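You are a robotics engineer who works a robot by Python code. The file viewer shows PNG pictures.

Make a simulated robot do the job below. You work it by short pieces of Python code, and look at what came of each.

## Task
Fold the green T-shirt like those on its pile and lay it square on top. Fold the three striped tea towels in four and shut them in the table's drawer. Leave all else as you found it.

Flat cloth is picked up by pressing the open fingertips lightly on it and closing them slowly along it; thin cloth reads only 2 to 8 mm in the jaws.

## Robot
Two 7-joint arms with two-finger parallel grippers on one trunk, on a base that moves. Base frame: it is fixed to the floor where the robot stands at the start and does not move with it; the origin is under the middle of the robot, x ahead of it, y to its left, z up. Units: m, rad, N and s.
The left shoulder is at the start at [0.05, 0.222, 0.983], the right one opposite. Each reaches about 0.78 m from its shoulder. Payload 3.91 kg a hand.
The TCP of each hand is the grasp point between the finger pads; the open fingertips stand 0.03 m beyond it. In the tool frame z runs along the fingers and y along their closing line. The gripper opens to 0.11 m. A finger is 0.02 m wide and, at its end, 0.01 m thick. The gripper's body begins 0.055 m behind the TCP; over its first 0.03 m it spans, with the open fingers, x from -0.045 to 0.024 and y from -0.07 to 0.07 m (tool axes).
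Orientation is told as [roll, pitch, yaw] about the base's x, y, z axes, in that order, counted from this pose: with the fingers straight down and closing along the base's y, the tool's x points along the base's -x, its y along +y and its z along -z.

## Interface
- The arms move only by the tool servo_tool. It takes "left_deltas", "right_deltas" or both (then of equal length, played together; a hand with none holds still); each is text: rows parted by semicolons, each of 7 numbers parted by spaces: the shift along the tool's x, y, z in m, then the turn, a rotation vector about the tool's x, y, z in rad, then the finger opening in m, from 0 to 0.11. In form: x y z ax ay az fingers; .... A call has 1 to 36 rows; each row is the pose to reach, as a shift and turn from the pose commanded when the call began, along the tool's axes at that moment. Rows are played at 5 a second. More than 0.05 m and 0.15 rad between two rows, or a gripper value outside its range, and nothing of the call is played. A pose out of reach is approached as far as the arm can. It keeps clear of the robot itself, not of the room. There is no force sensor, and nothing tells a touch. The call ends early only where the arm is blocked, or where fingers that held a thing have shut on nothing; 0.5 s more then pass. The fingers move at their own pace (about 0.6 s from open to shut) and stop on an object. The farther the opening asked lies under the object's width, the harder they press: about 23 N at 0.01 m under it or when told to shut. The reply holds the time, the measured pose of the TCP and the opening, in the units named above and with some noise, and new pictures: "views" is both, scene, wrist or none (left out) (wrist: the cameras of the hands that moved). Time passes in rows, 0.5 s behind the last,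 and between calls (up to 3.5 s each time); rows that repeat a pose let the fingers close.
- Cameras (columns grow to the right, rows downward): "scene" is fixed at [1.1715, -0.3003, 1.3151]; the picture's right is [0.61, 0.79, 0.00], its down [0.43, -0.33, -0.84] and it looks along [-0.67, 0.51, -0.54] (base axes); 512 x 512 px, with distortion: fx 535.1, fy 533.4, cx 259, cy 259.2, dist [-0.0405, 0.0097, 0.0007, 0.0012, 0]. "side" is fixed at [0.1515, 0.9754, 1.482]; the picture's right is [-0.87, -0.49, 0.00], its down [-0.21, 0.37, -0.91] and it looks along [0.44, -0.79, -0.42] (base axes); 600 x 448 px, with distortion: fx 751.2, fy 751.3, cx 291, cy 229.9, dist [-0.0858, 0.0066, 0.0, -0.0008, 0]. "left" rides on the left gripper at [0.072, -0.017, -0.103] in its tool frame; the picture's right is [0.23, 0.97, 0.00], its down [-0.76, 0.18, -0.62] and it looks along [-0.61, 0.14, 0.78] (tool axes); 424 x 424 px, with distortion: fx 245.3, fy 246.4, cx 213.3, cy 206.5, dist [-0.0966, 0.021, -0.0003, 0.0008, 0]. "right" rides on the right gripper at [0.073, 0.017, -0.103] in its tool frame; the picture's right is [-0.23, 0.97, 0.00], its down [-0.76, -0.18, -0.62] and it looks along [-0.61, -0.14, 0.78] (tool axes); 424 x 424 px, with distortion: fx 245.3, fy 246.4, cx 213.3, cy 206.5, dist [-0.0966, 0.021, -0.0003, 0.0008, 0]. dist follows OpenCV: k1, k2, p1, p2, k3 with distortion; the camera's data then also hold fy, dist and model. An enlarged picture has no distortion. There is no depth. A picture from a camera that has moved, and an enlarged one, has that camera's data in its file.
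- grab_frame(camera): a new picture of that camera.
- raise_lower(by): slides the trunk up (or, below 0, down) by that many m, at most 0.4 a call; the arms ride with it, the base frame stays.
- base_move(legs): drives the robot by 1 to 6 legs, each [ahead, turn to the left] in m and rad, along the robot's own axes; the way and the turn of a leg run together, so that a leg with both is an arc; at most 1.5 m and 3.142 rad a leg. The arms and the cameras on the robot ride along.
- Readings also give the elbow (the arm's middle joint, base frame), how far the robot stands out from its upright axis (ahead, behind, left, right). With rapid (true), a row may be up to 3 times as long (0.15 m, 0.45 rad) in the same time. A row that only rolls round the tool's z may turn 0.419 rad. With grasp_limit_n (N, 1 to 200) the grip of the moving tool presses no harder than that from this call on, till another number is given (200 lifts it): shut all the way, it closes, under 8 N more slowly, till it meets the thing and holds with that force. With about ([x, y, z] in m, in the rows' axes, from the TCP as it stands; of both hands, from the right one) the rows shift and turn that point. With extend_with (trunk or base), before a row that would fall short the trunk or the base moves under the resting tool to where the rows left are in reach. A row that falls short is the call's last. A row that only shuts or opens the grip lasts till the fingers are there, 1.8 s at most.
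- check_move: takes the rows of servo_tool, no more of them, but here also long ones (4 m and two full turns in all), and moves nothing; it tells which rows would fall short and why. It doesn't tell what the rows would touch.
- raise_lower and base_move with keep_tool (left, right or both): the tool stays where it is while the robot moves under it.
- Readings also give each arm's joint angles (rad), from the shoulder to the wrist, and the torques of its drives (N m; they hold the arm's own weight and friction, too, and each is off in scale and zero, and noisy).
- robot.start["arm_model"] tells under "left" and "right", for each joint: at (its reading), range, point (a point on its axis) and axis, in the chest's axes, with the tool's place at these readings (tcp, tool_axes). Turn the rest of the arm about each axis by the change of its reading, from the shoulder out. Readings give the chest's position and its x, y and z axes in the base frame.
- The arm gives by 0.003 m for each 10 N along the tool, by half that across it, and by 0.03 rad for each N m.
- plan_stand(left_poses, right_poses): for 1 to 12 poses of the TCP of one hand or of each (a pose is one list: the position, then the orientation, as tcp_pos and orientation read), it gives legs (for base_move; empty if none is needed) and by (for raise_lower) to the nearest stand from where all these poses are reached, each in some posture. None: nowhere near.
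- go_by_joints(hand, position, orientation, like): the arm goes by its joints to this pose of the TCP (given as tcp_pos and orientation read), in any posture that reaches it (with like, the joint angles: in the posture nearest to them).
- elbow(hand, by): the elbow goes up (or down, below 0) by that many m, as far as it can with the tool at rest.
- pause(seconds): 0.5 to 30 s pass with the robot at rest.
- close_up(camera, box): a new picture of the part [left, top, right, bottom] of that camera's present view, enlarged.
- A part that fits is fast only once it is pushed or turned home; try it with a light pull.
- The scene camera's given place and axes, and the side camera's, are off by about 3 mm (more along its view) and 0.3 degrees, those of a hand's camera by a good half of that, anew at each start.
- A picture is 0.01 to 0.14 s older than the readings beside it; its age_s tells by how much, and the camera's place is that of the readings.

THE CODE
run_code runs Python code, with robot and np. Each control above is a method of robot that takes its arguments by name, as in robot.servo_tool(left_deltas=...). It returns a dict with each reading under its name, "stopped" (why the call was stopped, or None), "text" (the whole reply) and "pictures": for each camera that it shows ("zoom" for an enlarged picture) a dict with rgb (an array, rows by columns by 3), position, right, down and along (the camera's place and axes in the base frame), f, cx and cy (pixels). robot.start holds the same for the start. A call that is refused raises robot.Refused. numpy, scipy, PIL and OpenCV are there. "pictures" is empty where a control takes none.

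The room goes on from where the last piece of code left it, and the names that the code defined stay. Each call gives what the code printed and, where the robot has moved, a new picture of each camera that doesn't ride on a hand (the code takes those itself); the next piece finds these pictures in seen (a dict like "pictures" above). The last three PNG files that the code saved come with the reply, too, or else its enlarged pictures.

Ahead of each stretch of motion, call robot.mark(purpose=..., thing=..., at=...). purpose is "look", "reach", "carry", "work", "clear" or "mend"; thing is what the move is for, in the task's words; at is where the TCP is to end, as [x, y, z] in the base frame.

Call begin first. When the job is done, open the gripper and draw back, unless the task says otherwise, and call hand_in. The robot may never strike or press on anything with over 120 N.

Request:
begin()

```text
The code runs in /workdir/runs/start0.
time: 0.0
left_tcp_pos: [0.3659, 0.1709, 1.0223]
left_orientation: [0.0, -0.002, 0.002]
left_width: 0.11
left_joint angles: [2.463, 0.721, -1.911, 1.808, -0.88, 1.7, -2.122]
left_joint torques: [9.27, -2.17, 4.74, -3.6, -0.01, -0.04, 0.07]
left_elbow: [0.203, 0.404, 1.162]
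right_tcp_pos: [0.3961, -0.0777, 0.9755]
right_orientation: [0.0, 0.0, -0.002]
right_width: 0.11
right_joint angles: [2.101, 0.476, -1.627, 1.698, -1.079, 1.696, -1.901]
right_joint torques: [13.35, -0.88, 4.63, -1.84, -0.04, -0.05, 0.03]
right_elbow: [0.287, -0.341, 1.12]
trunk travel left (down, up): [-0.225, 0.258]
robot x, y, heading: [-0.0024, 0.003, 0.001]
stands out: [0.44, 0.29, 0.47, 0.4]
chest position: [0.0, -0.0, 0.9827]
chest axes: [[1.0, 0.0, 0.0], [0.0, 1.0, 0.0], [0.0, 0.0, 1.0]]
at 0 s; pictures: scene, side
```

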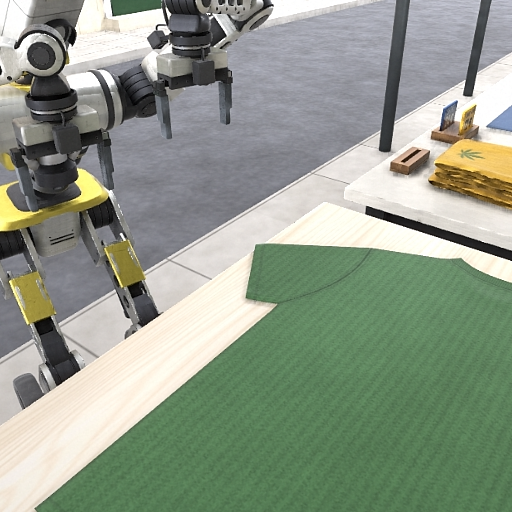

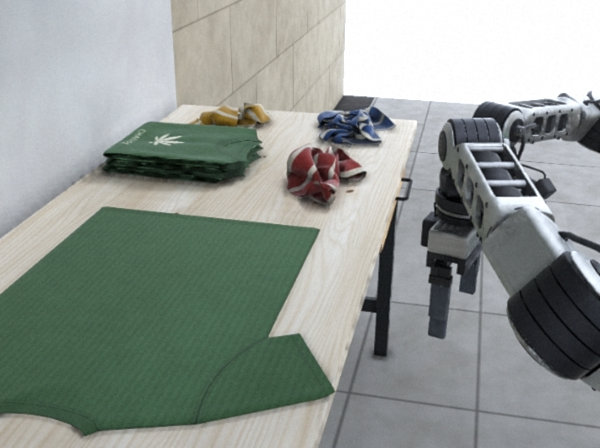

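```python
import json, os
print(robot.start.keys())
print(robot.start['text'][:200])
print(robot.start['arm_model'])
from PIL import Image
for c in ['left','right']:
    r=robot.grab_frame(camera=c)
    p=r['pictures'][c]
    print({k:v for k,v in p.items() if k!='rgb'})
    Image.fromarray(p['rgb']).resize((848,848)).save(c+'.png')
r=robot.close_up(camera='side',box=[80,70,430,250])
print({k:v for k,v in r['pictures']['zoom'].items() if k!='rgb'}, r['pictures']['zoom']['rgb'].shape)
Image.fromarray(r['pictures']['zoom']['rgb']).save('z.png')
print(os.listdir('.'))
```

```text
dict_keys(['stopped', 'text', 'time', 'left_tcp_pos', 'left_orientation', 'left_width', 'left_joint angles', 'left_joint torques', 'left_elbow', 'right_tcp_pos', 'right_orientation', 'right_width', 'right_joint angles', 'right_joint torques', 'right_elbow', 'trunk travel left (down, up)', 'robot x, y, heading', 'stands out', 'chest position', 'chest axes', 'pictures', 'arm_model'])
time: 0.0
left_tcp_pos: [0.3659, 0.1709, 1.0223]
left_orientation: [0.0, -0.002, 0.002]
left_width: 0.11
left_joint angles: [2.463, 0.721, -1.911, 1.808, -0.88, 1.7, -2.122]
left_joint torques: [9.27,
{'left': {'at': [2.46283, 0.72082, -1.91079, 1.80834, -0.87947, 1.6996, -2.12197], 'range': [[-1.15192, 2.96706], [-0.40143, 2.56563], [-2.56563, 2.56563], [0.03491, 2.51327], [-2.86234, 2.86234], [-2.00713, 2.00713], [-3.00197, 3.00197]], 'point': [[0.05, 0.1578, 0.0], [0.05, 0.2222, 0.0], [0.0921, 0.2812, 0.0522], [0.2034, 0.4045, 0.1795], [0.2636, 0.3362, 0.2041], [0.3656, 0.171, 0.2295], [0.3657, 0.171, 0.1745]], 'axis': [[0.0, -1.0, 0.0], [-0.7783, 0.0, 0.6278], [-0.4717, -0.66, -0.5847], [0.5956, 0.2505, -0.7632], [-0.5209, 0.8437, -0.1296], [0.8508, 0.5255, 0.001], [-0.0015, 0.0005, 1.0]], 'slides': [False, False, False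, False, False, False, False], 'tcp': [0.3659, 0.1709, 0.0395], 'tool_axes': [[-1.0, -0.0022, -0.0015], [-0.0022, 1.0, -0.0005], [0.0015, -0.0005, -1.0]]}, 'right': {'at': [2.10103, 0.4763, -1.62717, 1.69733, -1.07949, 1.69611, -1.90101], 'range': [[-1.15192, 2.96706], [-0.40143, 2.56563], [-2.56563, 2.56563], [0.03491, 2.51327], [-2.86234, 2.86234], [-2.00713, 2.00713], [-3.00197, 3.00197]], 'point': [[0.05, -0.1578, 0.0], [0.05, -0.2222, 0.0], [0.1184, -0.2632, 0.0401], [0.2866, -0.3409, 0.1374], [0.3327, -0.2613, 0.1583], [0.396, -0.0776, 0.1827], [0.396, -0.0776, 0.1277]], 'axis': [[0.0, -1.0, 0.0], [0.5057, 0.0, -0.8627], [0.7667, -0.4584, 0.4495], [-0.4827, 0.05, 0.8744], [0.3231, 0.9381, 0.1247], [-0.9454, 0.3258, -0.0009], [0.0008, -0.0005, -1.0]], 'slides': [False, False, False, False, False, False, False], 'tcp': [0.3961, -0.0777, -0.0073], 'tool_axes': [[-1.0, 0.0016, -0.0008], [0.0016, 1.0, -0.0005], [0.0008, -0.0005, -1.0]]}}
{'position': array([0.2936, 0.1529, 1.1254]), 'right': array([-0.2294,  0.9733, -0.001 ]), 'down': array([0.7588, 0.1795, 0.6261]), 'along': array([ 0.6095,  0.143 , -0.7797]), 'f': 245.3, 'cx': 213.3, 'cy': 206.5, 'fy': 246.4, 'dist': array([-0.0966,  0.021 , -0.0003,  0.0008,  0.    ]), 'model': 'radial', 'age_s': 0.046}
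{'position': array([ 0.3228, -0.0603,  1.079 ]), 'right': array([2.286e-01, 9.735e-01, 6.000e-04]), 'down': array([ 0.7595, -0.1788,  0.6255]), 'along': array([ 0.609 , -0.1426, -0.7802]), 'f': 245.3, 'cx': 213.3, 'cy': 206.5, 'fy': 246.4, 'dist': array([-0.0966,  0.021 , -0.0003,  0.0008,  0.    ]), 'model': 'radial', 'age_s': 0.03}
{'position': array([0.1515, 0.9754, 1.482 ]), 'right': array([-0.8741, -0.4857,  0.    ]), 'down': array([-0.2056,  0.37  , -0.906 ]), 'along': array([ 0.44  , -0.792 , -0.4232]), 'f': 1276.0, 'cx': 362.0, 'cy': 343.3, 'age_s': 0.064} (447, 600, 3)
['now.json', '.link', '.new', '.mark', '.shown', 'z.png', 'printed.txt', 'left.png', 'pics', 'right.png']
at 0 s; pictures: left.png, right.png, z.png
```

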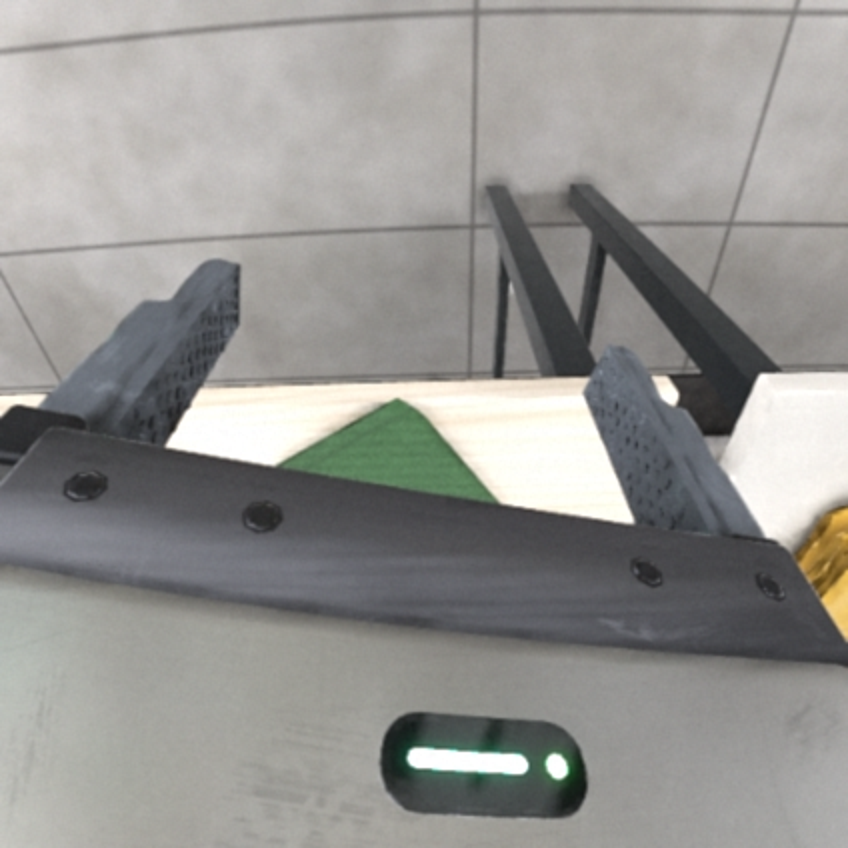

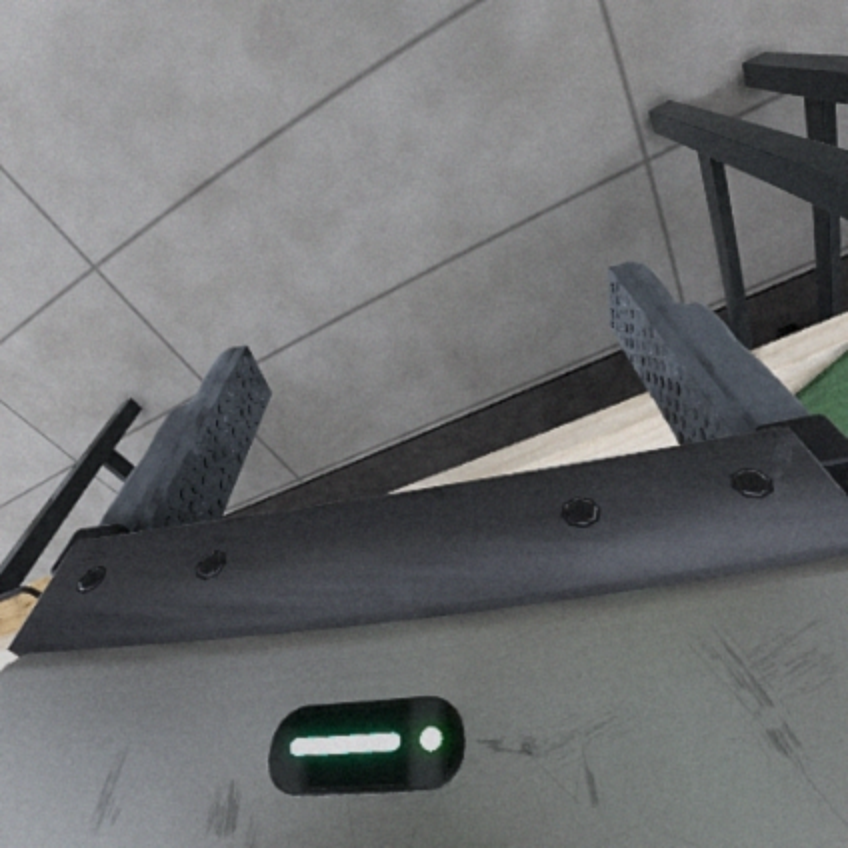

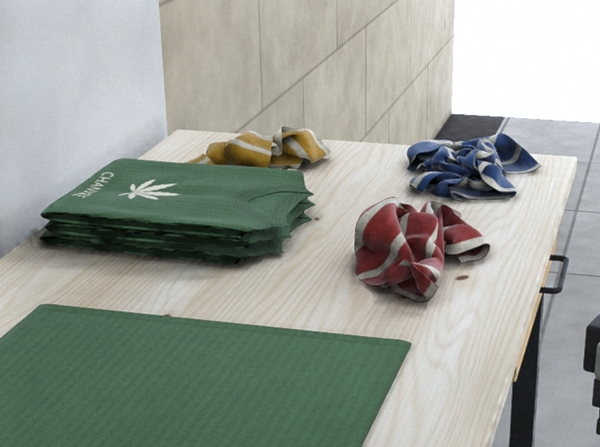

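```python
import cv2
from scipy.spatial.transform import Rotation as Rot
np.set_printoptions(precision=4,suppress=True,linewidth=150)
def camR(p):
    R=np.array([p['right'],p['down'],p['along']],float)
    u,s,vt=np.linalg.svd(R); return u@vt
def camK(p):
    return np.array([[p['f'],0,p['cx']],[0,p.get('fy',p['f']),p['cy']],[0,0,1.]]), np.array(p.get('dist',[0,0,0,0,0]),float)
def ray(p,uv):
    K,d=camK(p)
    n=cv2.undistortPointsIter(np.array([[uv]],float),K,d,None,None,(3,50,1e-9))[0,0]
    v=camR(p).T@np.array([n[0],n[1],1.]); return np.array(p['position'],float),v/np.linalg.norm(v)
def onz(p,uv,z):
    o,v=ray(p,uv); return o+v*(z-o[2])/v[2]
def proj(p,P):
    P=np.asarray(P,float); sh=P.shape[:-1]
    K,d=camK(p); Q=(P.reshape(-1,3)-np.array(p['position']))@camR(p).T
    x=Q[:,0]/Q[:,2]; y=Q[:,1]/Q[:,2]; r2=x*x+y*y
    k=1+d[0]*r2+d[1]*r2**2+d[4]*r2**3
    xd=x*k+2*d[2]*x*y+d[3]*(r2+2*x*x); yd=y*k+d[2]*(r2+2*y*y)+2*d[3]*x*y
    uv=np.stack([K[0,0]*xd+K[0,2],K[1,1]*yd+K[1,2]],-1)
    uv[(Q[:,2]<=0.01)|(r2>3)]=-1e4
    return uv.reshape(sh+(2,))
def tri(*obs):
    A=np.zeros((3,3));b=np.zeros(3);rs=[]
    for p,uv in obs:
        o,v=ray(p,uv);M=np.eye(3)-np.outer(v,v);A+=M;b+=M@o;rs.append((o,M))
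    P=np.linalg.solve(A,b); return P,[round(float(np.linalg.norm(M@(P-o))),4) for o,M in rs]
def zoom(cam,box,name=None,scale=1.6):
    p=robot.close_up(camera=cam,box=[int(b) for b in box])['pictures']['zoom']
    if name:
        im=Image.fromarray(p['rgb']); im.resize((int(im.width*scale),int(im.height*scale)),Image.LANCZOS).save(name)
    return p
def grab(cam): return robot.grab_frame(camera=cam)['pictures'][cam]
z1=zoom('side',[95,105,275,195],'z1.png',2)
z2=zoom('side',[190,310,370,445],'z2.png',2)
z3=zoom('scene',[220,190,400,330],'z3.png',2)
```

```text
at 0 s; pictures: z1.png, z2.png, z3.png
```

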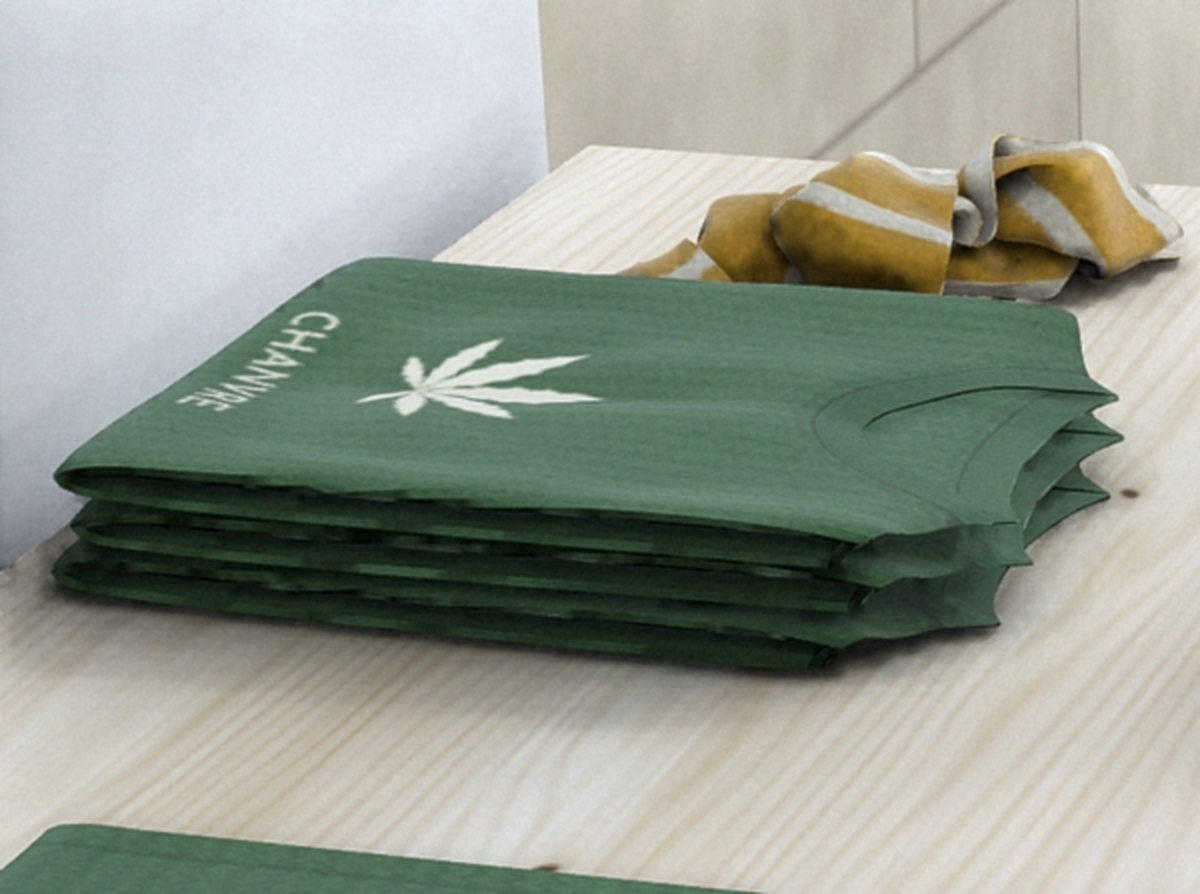

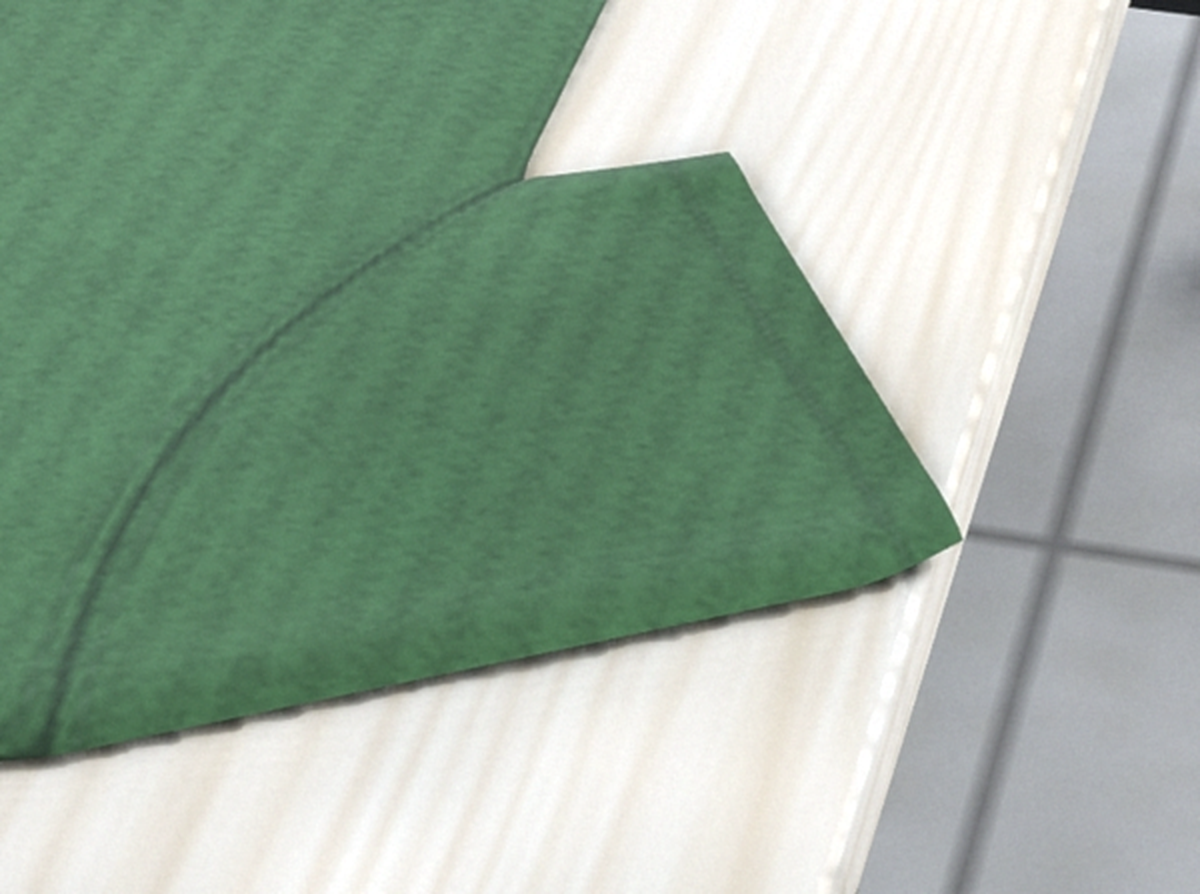

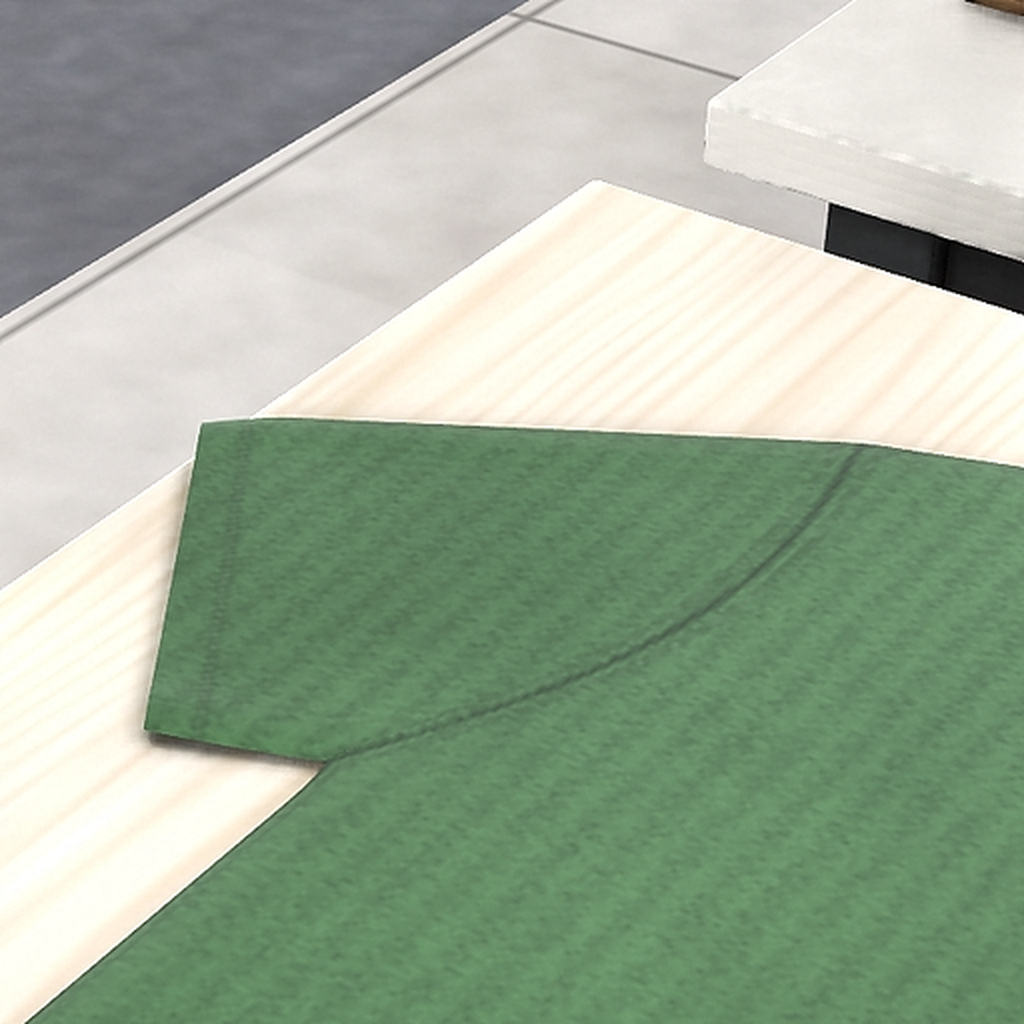

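```python
h=lambda u,v:(u/2,v/2)
for a,b in [((962,540),(202,423)),((729,152),(145,729)),((524,180),(328,762)),((48,757),(862,444))]:
    print(tri((z2,h(*a)),(z3,h(*b))))
S=grab('side');C=grab('scene')
print(tri((S,(319.5,229)),(C,(35,511))))
def topview(ps,z,x0,x1,y0,y1,res=0.001,name=None,grid=0.1):
    # image up = +x, image left=+y
    xs=np.arange(x1,x0,-res); ys=np.arange(y1,y0,-res)
    X,Y=np.meshgrid(xs,ys,indexing='ij'); P=np.stack([X,Y,np.full_like(X,z)],-1)
    out=np.zeros(X.shape+(3,),np.uint8)
    for p in ps:
        uv=proj(p,P).astype(np.float32); H,W=p['rgb'].shape[:2]
        m=(uv[...,0]>=0)&(uv[...,0]<W-1)&(uv[...,1]>=0)&(uv[...,1]<H-1)
        if 'mask' in p:
            m&=cv2.remap(p['mask'].astype(np.uint8),uv[...,0],uv[...,1],cv2.INTER_NEAREST)>0
        im=cv2.remap(p['rgb'],uv[...,0],uv[...,1],cv2.INTER_CUBIC)
        out[m]=im[m]
    if grid:
        ov=out.copy()
        for x in np.arange(np.ceil(x0/grid)*grid,x1,grid):
            r=int(round((x1-x)/res)); cv2.line(ov,(0,r),(out.shape[1],r),(255,0,255),1)
        for y in np.arange(np.ceil(y0/grid)*grid,y1,grid):
            c=int(round((y1-y)/res)); cv2.line(ov,(c,0),(c,out.shape[0]),(255,0,255),1)
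        out=cv2.addWeighted(ov,0.35,out,0.65,0)
        for x in np.arange(np.ceil(x0/grid)*grid,x1,grid):
            r=int(round((x1-x)/res)); cv2.putText(out,'%.2f'%x,(2,r-2),0,0.45,(255,0,0),1)
        for y in np.arange(np.ceil(y0/grid)*grid,y1,grid):
            c=int(round((y1-y)/res)); cv2.putText(out,'%.2f'%y,(c+2,12),0,0.45,(255,0,0),1)
    if name: Image.fromarray(out).save(name)
    return out
```

```text
(array([0.5199, 0.1885, 0.821 ]), [0.0031, 0.0031])
(array([0.6372, 0.0795, 0.8217]), [0.0037, 0.0037])
(array([0.6767, 0.1111, 0.8195]), [0.0034, 0.0034])
(array([0.6538, 0.3423, 0.8203]), [0.0042, 0.0042])
(array([ 0.7915, -0.294 ,  0.8189]), [0.0028, 0.0028])
at 0 s; pictures: none, as the robot has not moved
```

```python
topview([S],0.818,0.3,1.9,-1.5,0.7,res=0.0016,name='t1.png')
topview([C],0.818,0.3,1.4,-0.5,0.9,res=0.0015,name='t2.png')
```

```text
at 0 s; pictures: t1.png, t2.png
```

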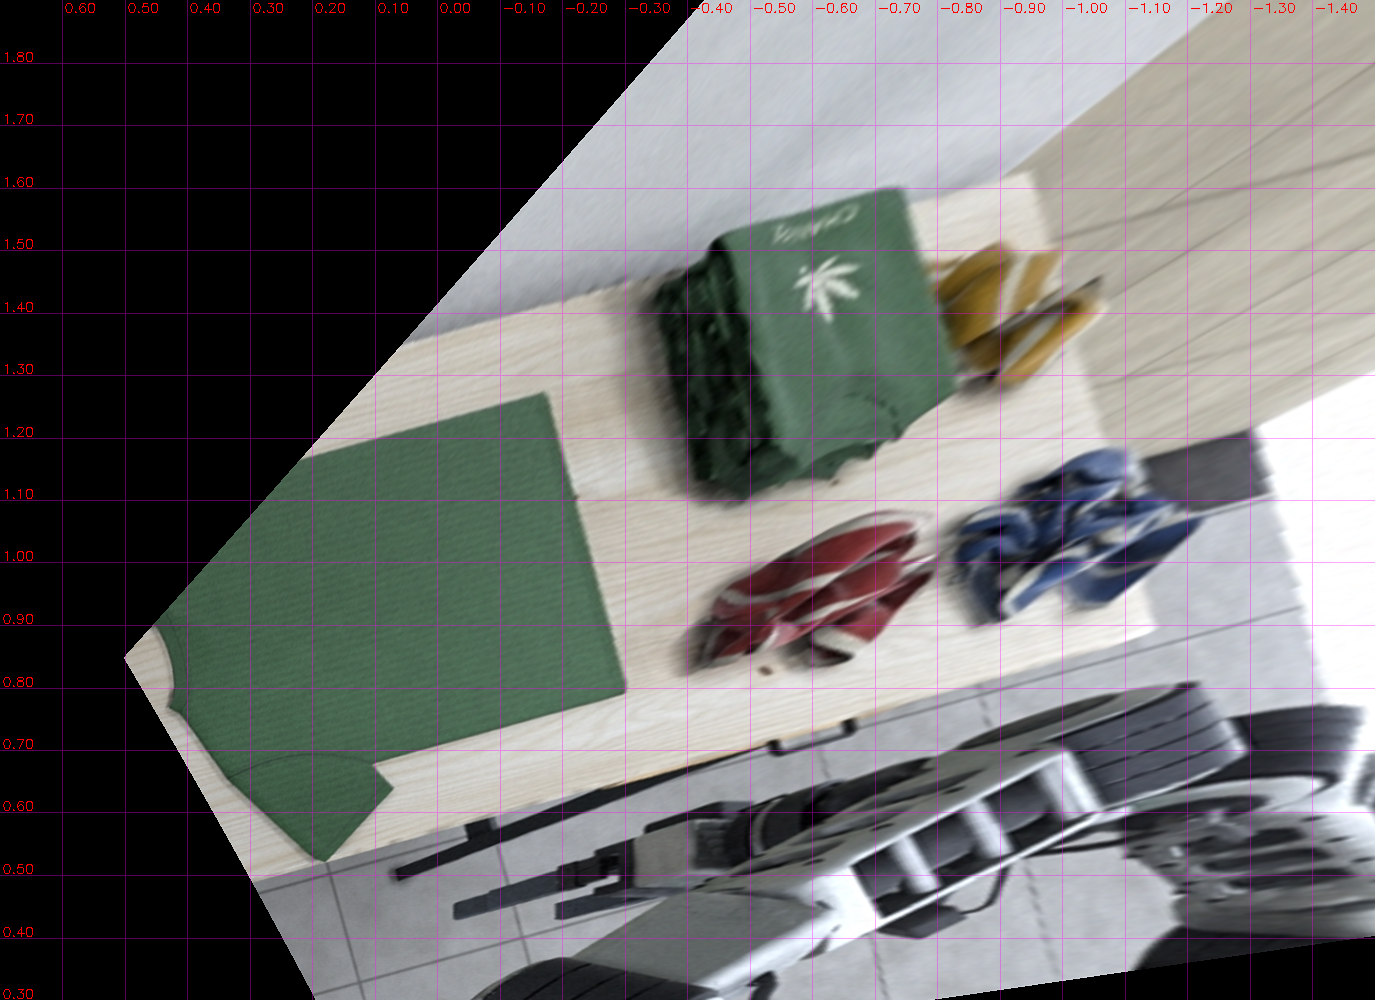

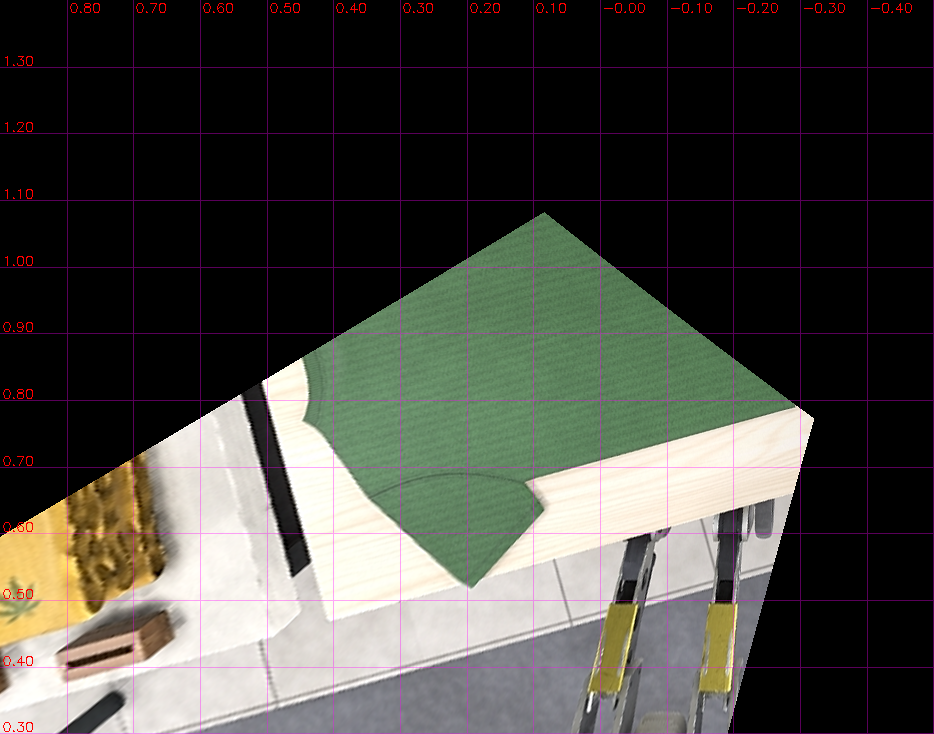

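```python
a=zoom('scene',[0,150,280,430],'z1.png',2)
b=zoom('side',[330,130,510,265],'z2.png',2)
c=zoom('right',[0,170,120,340],'z3.png',2)
```

```text
at 0 s; pictures: z1.png, z2.png, z3.png
```

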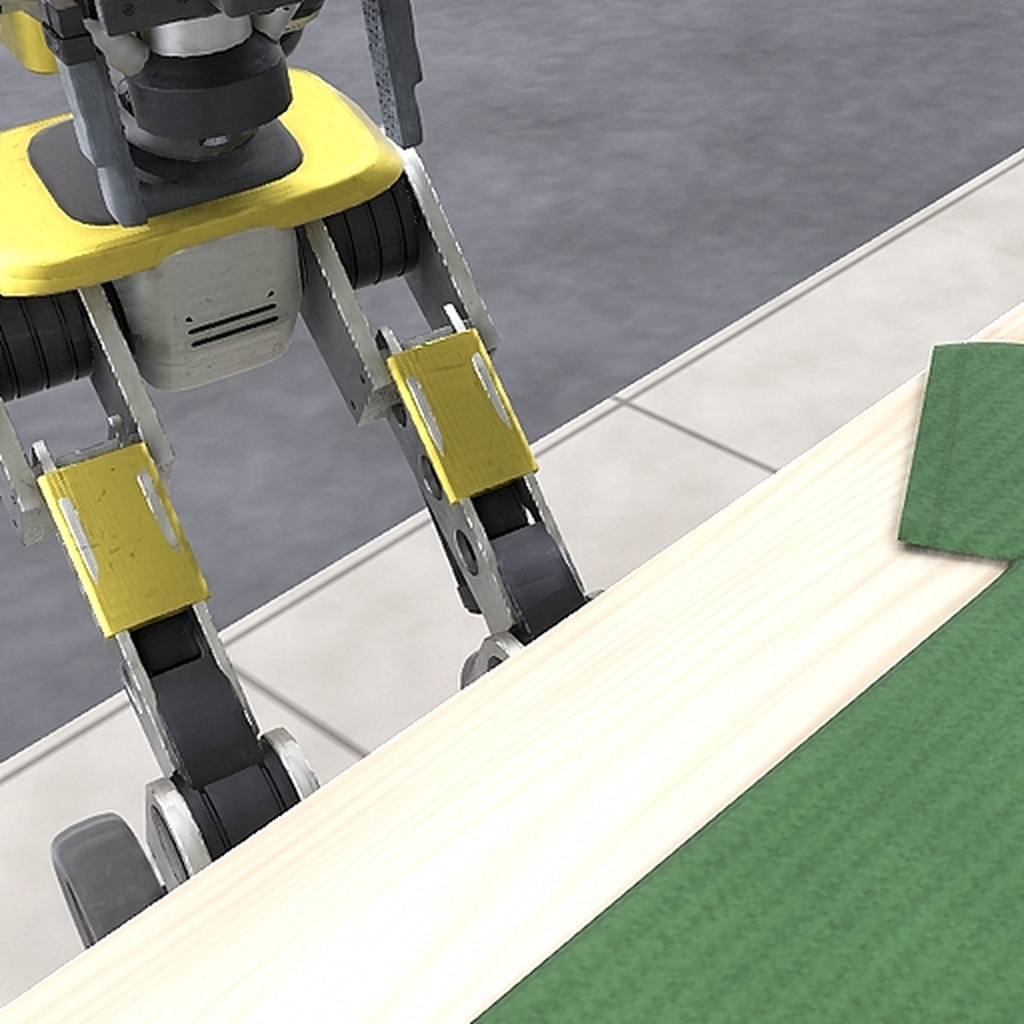

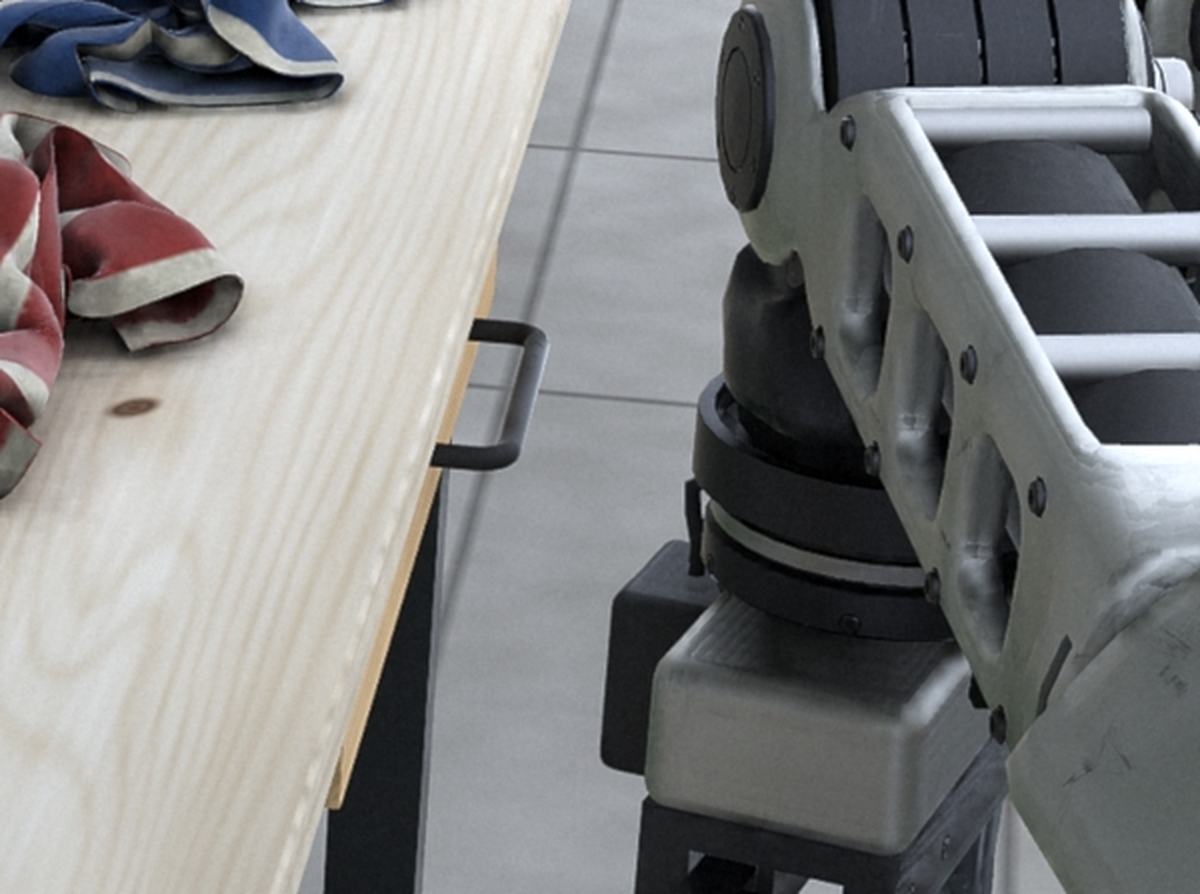

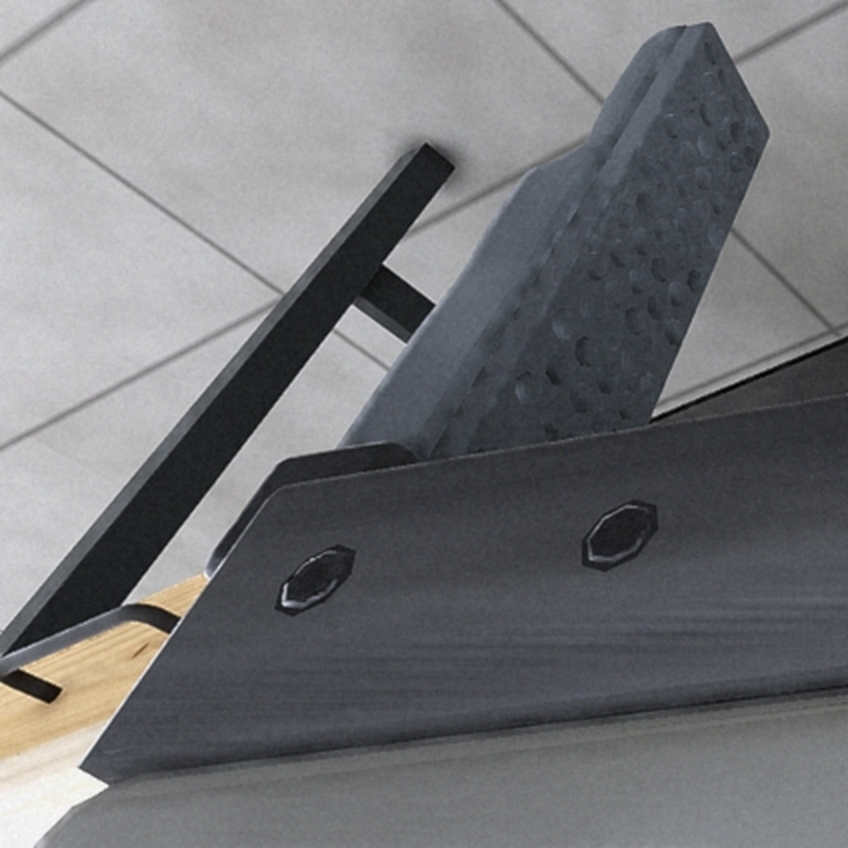

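```python
from scipy.optimize import least_squares
def mir(p,uvL,uvR):
    f=lambda q:np.r_[proj(p,np.array([[q[0],q[1],q[2]]]))[0]-uvL,proj(p,np.array([[q[0],-q[1],q[2]]]))[0]-uvR]
    r=least_squares(f,[0.1,0.1,0.5]);return r.x,r.fun
print(mir(a,h(478,329),h(38,482)))
print(mir(a,h(539,468),h(108,638)))
print(mir(a,h(388,362),h(146,443)))
print(mir(a,h(308,221),h(104,286)))
print(mir(a,h(277,290),h(188,324)))
print(mir(a,h(302,162),h(92,222)))
# handle
print('handle near corner',tri((b,h(512,456)),(c,h(132,610))))
# table edges
ZT=0.816
E=[onz(z3,h(598,181),ZT),onz(z3,h(0,590),ZT),onz(a,h(0,1008),ZT)]
print(E)
zz=zoom('side',[300,90,440,195],'z1.png',2)
zz2=zoom('side',[0,170,180,305],'z2.png',2)
print(onz(z1,h(587,146),ZT),onz(z1,h(0,572),ZT))
```

```text
(array([0.0364, 0.1514, 0.6127]), array([ 0.2521,  0.74  , -0.2235, -0.6563]))
(array([0.1128, 0.15  , 0.5353]), array([ 0.2604,  0.6716, -0.231 , -0.5958]))
(array([0.0357, 0.0832, 0.6123]), array([-0.1129, -0.3315,  0.1057,  0.3103]))
(array([-0.033 ,  0.0696,  0.6956]), array([ 0.3344,  1.1331, -0.3165, -1.0724]))
(array([-0.0041,  0.0309,  0.667 ]), array([ 0.4501,  1.4441, -0.4392, -1.4091]))
(array([-0.019 ,  0.0691,  0.7472]), array([ 0.1082,  0.3893, -0.1023, -0.368 ]))
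handle near corner (array([ 0.7538, -0.7238,  0.7428]), [0.0026, 0.0026])
[array([0.4699, 0.4105, 0.816 ]), array([0.5555, 0.0914, 0.816 ]), array([ 0.6598, -0.2901,  0.816 ])]
[ 1.6257 -0.9471  0.816 ] [ 1.4611 -0.3494  0.816 ]
at 0 s; pictures: z1.png, z2.png
```

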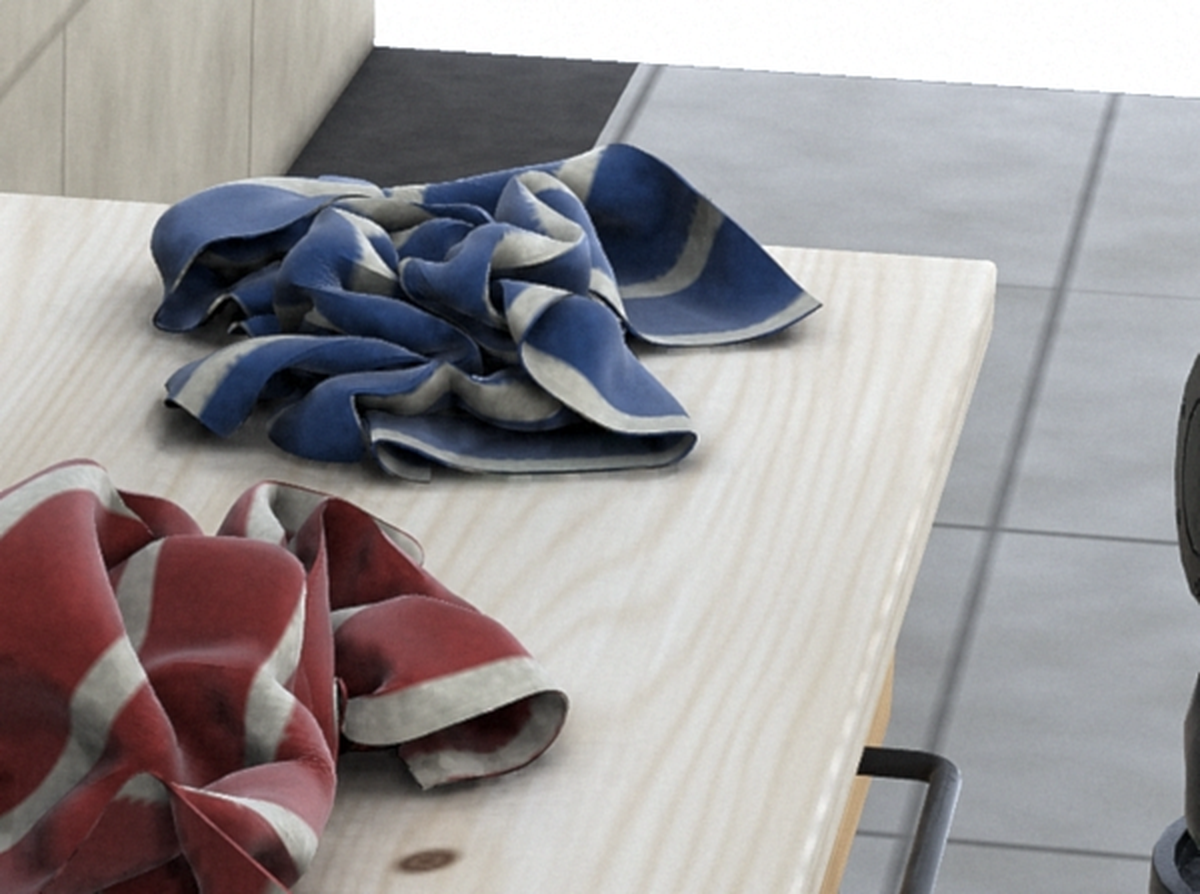

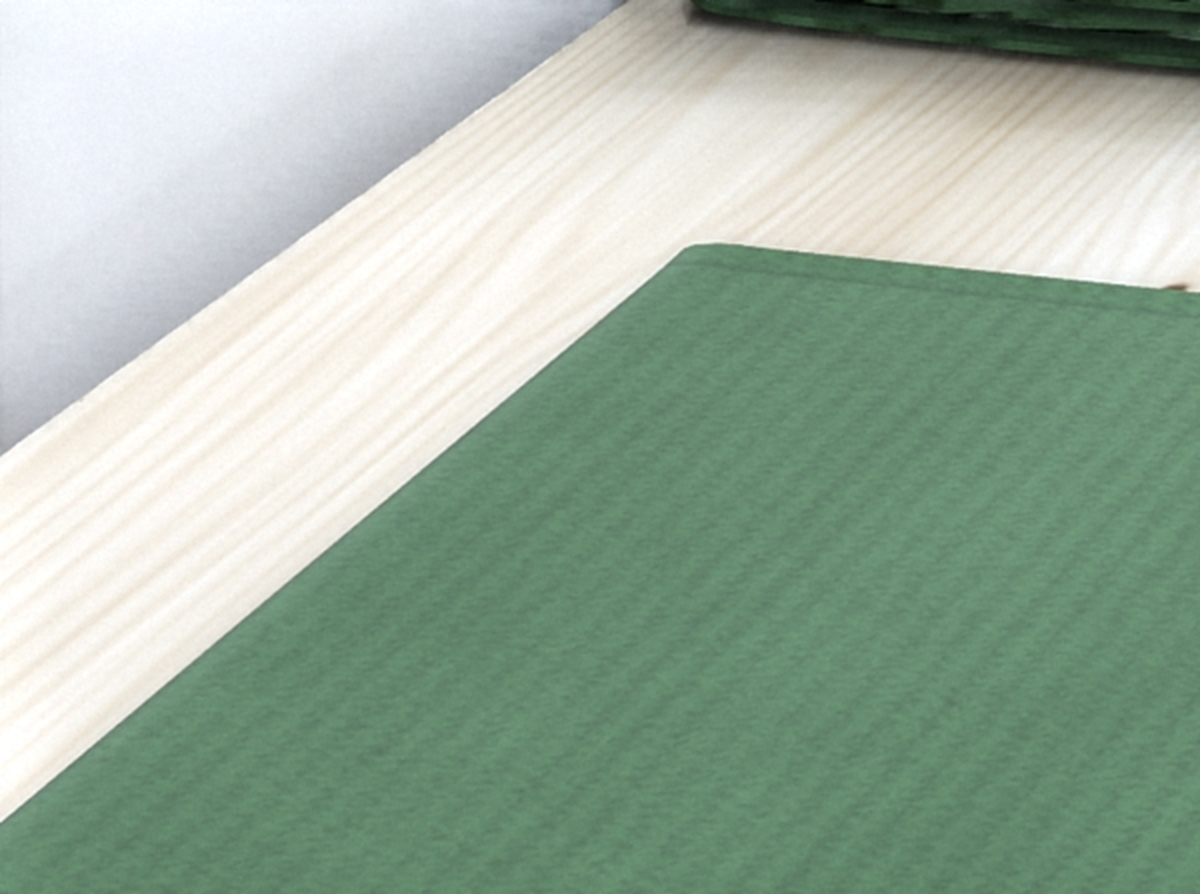

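```python
TH=np.radians(15.25)
RT=Rot.from_euler('z',TH).as_matrix()   # table->base
def toT(v): return np.asarray(v,float)@RT
def toB(v): return np.asarray(v,float)@RT.T
def camT(p):
    q=dict(p)
    for k in ['position','right','down','along']: q[k]=toT(p[k])
    return q
def zoom(cam,box,name=None,scale=2):
    p=robot.close_up(camera=cam,box=[int(b) for b in box])['pictures']['zoom']
    if name:
        im=Image.fromarray(p['rgb']); im.resize((int(im.width*scale),int(im.height*scale)),Image.LANCZOS).save(name)
    return camT(p)
def grab(cam): return camT(robot.grab_frame(camera=cam)['pictures'][cam])
r=robot.grab_frame(camera='side'); print(r['text'])
ST,CT=camT(S),camT(C); z1T,z2T,z3T,aT=camT(z1),camT(z2),camT(z3),camT(a)
print('table', [toT(e) for e in E], onz(camT(zz),h(995,263),ZT), onz(z1T,h(587,146),ZT), onz(z1T,h(0,572),ZT))
print('shirt far hem corner',onz(camT(zz2),h(694,241),0.82),'near hem',onz(ST,(319.5,229),0.82),onz(CT,(35,511),0.82))
for uv in [(202,423),(145,729),(328,762),(862,444)]: print(onz(z3T,h(*uv),0.821))
print('collar',onz(CT,(459,258.5),0.821),onz(ST,(83,435),0.821))
print('pile bottom',onz(z1T,h(52,578),0.825),onz(z1T,h(825,672),0.82),onz(z1T,h(1000,625),0.835))
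for z in [0.86,0.87,0.88,0.89]:
    print(z,[onz(z1T,h(*uv),z)[:2] for uv in [(53,473),(362,259),(1070,310),(855,540),(1016,523),(1119,398)]])
print('handle',toT([ 0.7538, -0.7238,  0.7428]))
topview([ST,CT],0.82,0.45,1.4,-1.45,0.4,res=0.0014,name='t1.png');
```

```text
taken
table [array([0.5613, 0.2725, 0.816 ]), array([ 0.56  , -0.0579,  0.816 ]), array([ 0.5603, -0.4534,  0.816 ])] [ 0.5574 -1.3414  0.816 ] [ 1.3193 -1.3414  0.816 ] [ 1.3177 -0.7214  0.816 ]
shirt far hem corner [ 1.1799 -0.4961  0.82  ] near hem [ 0.6842 -0.4935  0.82  ] [ 0.6903 -0.4913  0.82  ]
[0.5548 0.0451 0.821 ]
[ 0.6392 -0.0899  0.821 ]
[ 0.6869 -0.0718  0.821 ]
[0.7252 0.1588 0.821 ]
collar [0.8601 0.219  0.821 ] [0.8545 0.2152 0.821 ]
pile bottom [ 1.2832 -0.6982  0.825 ] [ 0.9729 -0.6881  0.82  ] [ 0.9133 -0.7114  0.835 ]
0.86 [array([ 1.2882, -0.717 ]), array([ 1.2871, -1.0025]), array([ 0.9721, -1.0053]), array([ 0.9702, -0.7192]), array([ 0.9185, -0.7507]), array([ 0.9211, -0.8992])]
0.87 [array([ 1.2739, -0.691 ]), array([ 1.2729, -0.9719]), array([ 0.963 , -0.9746]), array([ 0.9611, -0.6931]), array([ 0.9102, -0.7241]), array([ 0.9127, -0.8703])]
0.88 [array([ 1.2597, -0.665 ]), array([ 1.2587, -0.9413]), array([ 0.9538, -0.944 ]), array([ 0.952 , -0.6671]), array([ 0.9019, -0.6975]), array([ 0.9044, -0.8413])]
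0.89 [array([ 1.2455, -0.639 ]), array([ 1.2445, -0.9107]), array([ 0.9446, -0.9133]), array([ 0.9428, -0.641 ]), array([ 0.8936, -0.671 ]), array([ 0.8961, -0.8124])]
handle [ 0.5369 -0.8966  0.7428]
at 0 s; pictures: t1.png
```

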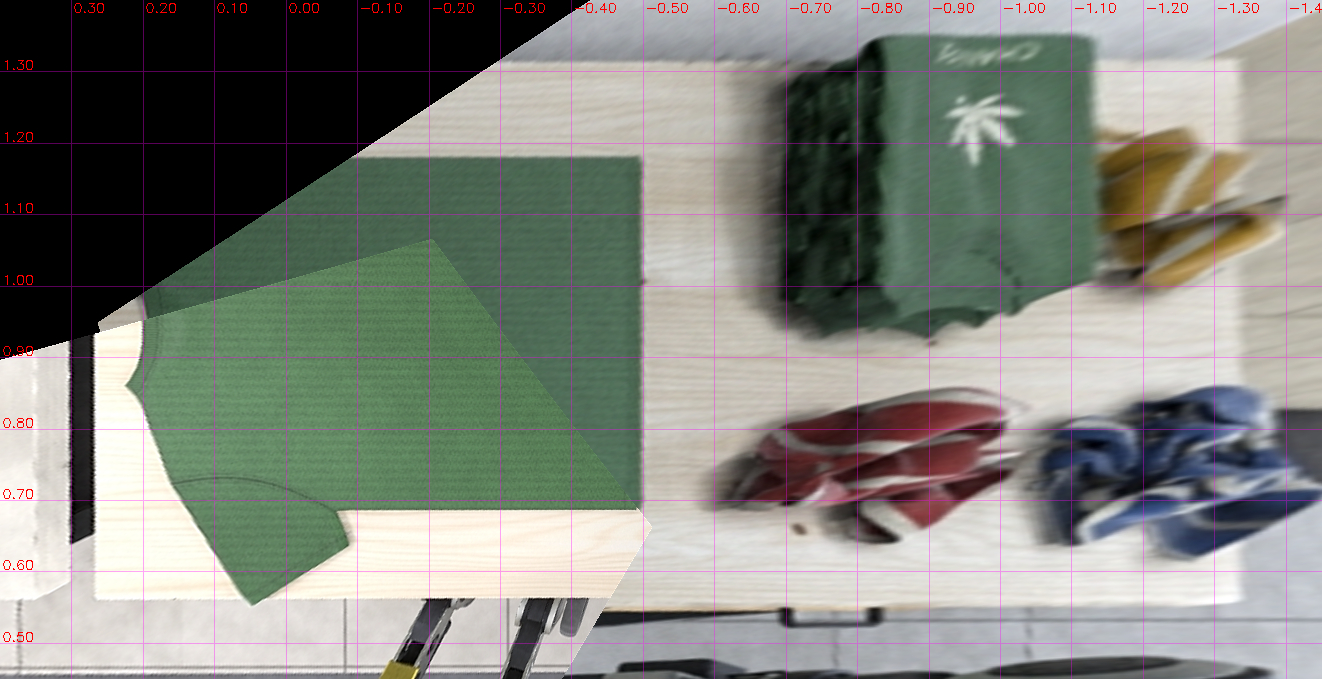

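```python
AM=robot.start['arm_model']
R0=np.diag([-1.,1,-1])
def ori(yaw=0,tilt=0,roll=0):
    # degrees, table frame. tilt>0: fingers lean towards the yaw heading (about the closing line); roll: about the heading
    return Rot.from_euler('xyz',[roll,-tilt,yaw],degrees=True).as_matrix()@R0
def rod(a,t):
    K=np.array([[0,-a[2],a[1]],[a[2],0,-a[0]],[-a[1],a[0],0]]);return np.eye(3)+np.sin(t)*K+(1-np.cos(t))*K@K
AMn={s:dict(at=np.array(AM[s]['at']),rng=np.array(AM[s]['range']),pt=np.array(AM[s]['point']),ax=np.array([np.array(x)/np.linalg.norm(x) for x in AM[s]['axis']]),tcp=np.array(AM[s]['tcp']),R=np.array(AM[s]['tool_axes']).T) for s in AM}
def fk(s,q):
    m=AMn[s];R=np.eye(3);t=np.zeros(3);pts=[];axs=[]
    for i in range(7):
        pts.append(R@m['pt'][i]+t);axs.append(R@m['ax'][i])
        Ri=rod(m['ax'][i],q[i]-m['at'][i]);t=t+R@(m['pt'][i]-Ri@m['pt'][i]);R=R@Ri
    return R@m['tcp']+t,R@m['R'],np.array(pts),np.array(axs)
def ik(s,p,R,q0,it=80):
    m=AMn[s];q=np.array(q0,float);lo,hi=m['rng'][:,0]+0.03,m['rng'][:,1]-0.03
    for k in range(it):
        pp,RR,pts,axs=fk(s,q)
        e=np.r_[p-pp,0.3*Rot.from_matrix(R@RR.T).as_rotvec()]
        if np.linalg.norm(e)<2e-4:break
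        J=np.vstack([np.cross(axs,pp-pts).T,0.3*axs.T])
        for _ in range(2):
            dq=J.T@np.linalg.solve(J@J.T+4e-4*np.eye(6),e)
            bad=((q<=lo)&(dq<0))|((q>=hi)&(dq>0))
            if not bad.any():break
            J[:,bad]=0
        dq*=min(1,0.3/np.abs(dq).max());q=np.clip(q+dq,lo,hi)
    return q,np.linalg.norm(e),pts
def reach_test(s,poses,base,zc=0.983,q0=None,verbose=True):
    # poses: (tip,R) in the table frame; base (X,Y,heading deg)
    q=AMn[s]['at'] if q0 is None else np.array(q0);Rb=Rot.from_euler('z',base[2],degrees=True).as_matrix();o=np.array([base[0],base[1],zc]);out=[]
    for tip,R in poses:
        p=np.array(tip,float)-0.03*R[:,2]
        q,e,pts=ik(s,Rb.T@(p-o),Rb.T@R,q);out.append(e)
        if verbose:print(s,np.round(tip,3),'err %.3f'%e,np.round(q,2),'elbow',np.round(Rb@pts[3]+o,2))
    return np.array(out)
for base in [(0.21,-0.25,0)]:
    reach_test('left',[((0.592,0.03,0.82),ori()),((0.43,0.03,0.86),ori(0,-10)),((0.615,0.03,1.0),ori()),((0.815,0.03,0.84),ori(0,5))],base)
    reach_test('right',[((0.70,-0.465,0.82),ori()),((0.52,-0.465,0.85),ori()),((0.615,-0.465,0.91),ori()),((0.71,-0.465,0.84),ori(0,-20))],base)
base=(0.41,-0.25,0)
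reach_test('left',[((1.098,0.03,0.82),ori(0,25)),((0.895,0.03,1.0),ori(0,20)),((0.695,0.03,0.84),ori(0,10))],base)
reach_test('right',[((0.99,-0.465,0.82),ori()),((0.895,-0.465,0.91),ori(0,10)),((0.8,-0.465,0.84),ori(0,30))],base)
z=zoom('scene',[0,0,200,200],'z1.png',2)
```

```text
left [0.592 0.03  0.82 ] err 0.000 [ 2.23  1.1  -2.16  2.04 -1.31  1.46 -2.31] elbow [0.39 0.23 1.07]
left [0.43 0.03 0.86] err 0.000 [ 2.51  1.42 -2.11  2.45 -1.03  1.8  -2.08] elbow [0.31 0.26 1.03]
left [0.615 0.03  1.   ] err 0.000 [ 2.47  0.89 -2.01  1.63 -1.02  1.83 -2.45] elbow [0.39 0.19 1.14]
left [0.815 0.03  0.84 ] err 0.000 [ 1.92  0.51 -2.06  0.9  -1.17  1.44 -2.83] elbow [0.52 0.1  1.07]
right [ 0.7   -0.465  0.82 ] err 0.000 [ 1.85  0.74 -1.78  1.56 -1.37  1.55 -2.34] elbow [ 0.49 -0.66  1.04]
right [ 0.52  -0.465  0.85 ] err 0.000 [ 2.03  1.09 -1.72  2.31 -1.24  1.62 -1.93] elbow [ 0.4  -0.73  1.05]
right [ 0.615 -0.465  0.91 ] err 0.000 [ 2.06  0.88 -1.69  1.85 -1.2   1.73 -2.16] elbow [ 0.44 -0.69  1.08]
right [ 0.71  -0.465  0.84 ] err 0.000 [ 1.8   0.48 -1.8   1.03 -1.15  1.87 -2.59] elbow [ 0.53 -0.59  1.04]
left [1.098 0.03  0.82 ] err 0.000 [ 1.81  0.49 -2.    0.86 -1.35  1.07 -2.8 ] elbow [0.72 0.1  1.04]
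left [0.895 0.03  1.   ] err 0.000 [ 2.42  0.9  -1.98  1.65 -1.27  1.55 -2.47] elbow [0.6  0.19 1.13]
left [0.695 0.03  0.84 ] err 0.008 [ 2.45  1.45 -2.12  2.48 -1.39  1.61 -2.13] elbow [0.5  0.27 1.02]
right [ 0.99  -0.465  0.82 ] err 0.000 [ 1.77  0.47 -1.77  1.   -1.36  1.58 -2.63] elbow [ 0.73 -0.59  1.03]
right [ 0.895 -0.465  0.91 ] err 0.000 [ 2.03  0.8  -1.72  1.67 -1.37  1.6  -2.28] elbow [ 0.66 -0.67  1.08]
right [ 0.8   -0.465  0.84 ] err 0.000 [ 2.    1.15 -1.82  2.45 -1.85  1.39 -1.8 ] elbow [ 0.59 -0.74  1.04]
at 0 s; pictures: z1.png
```

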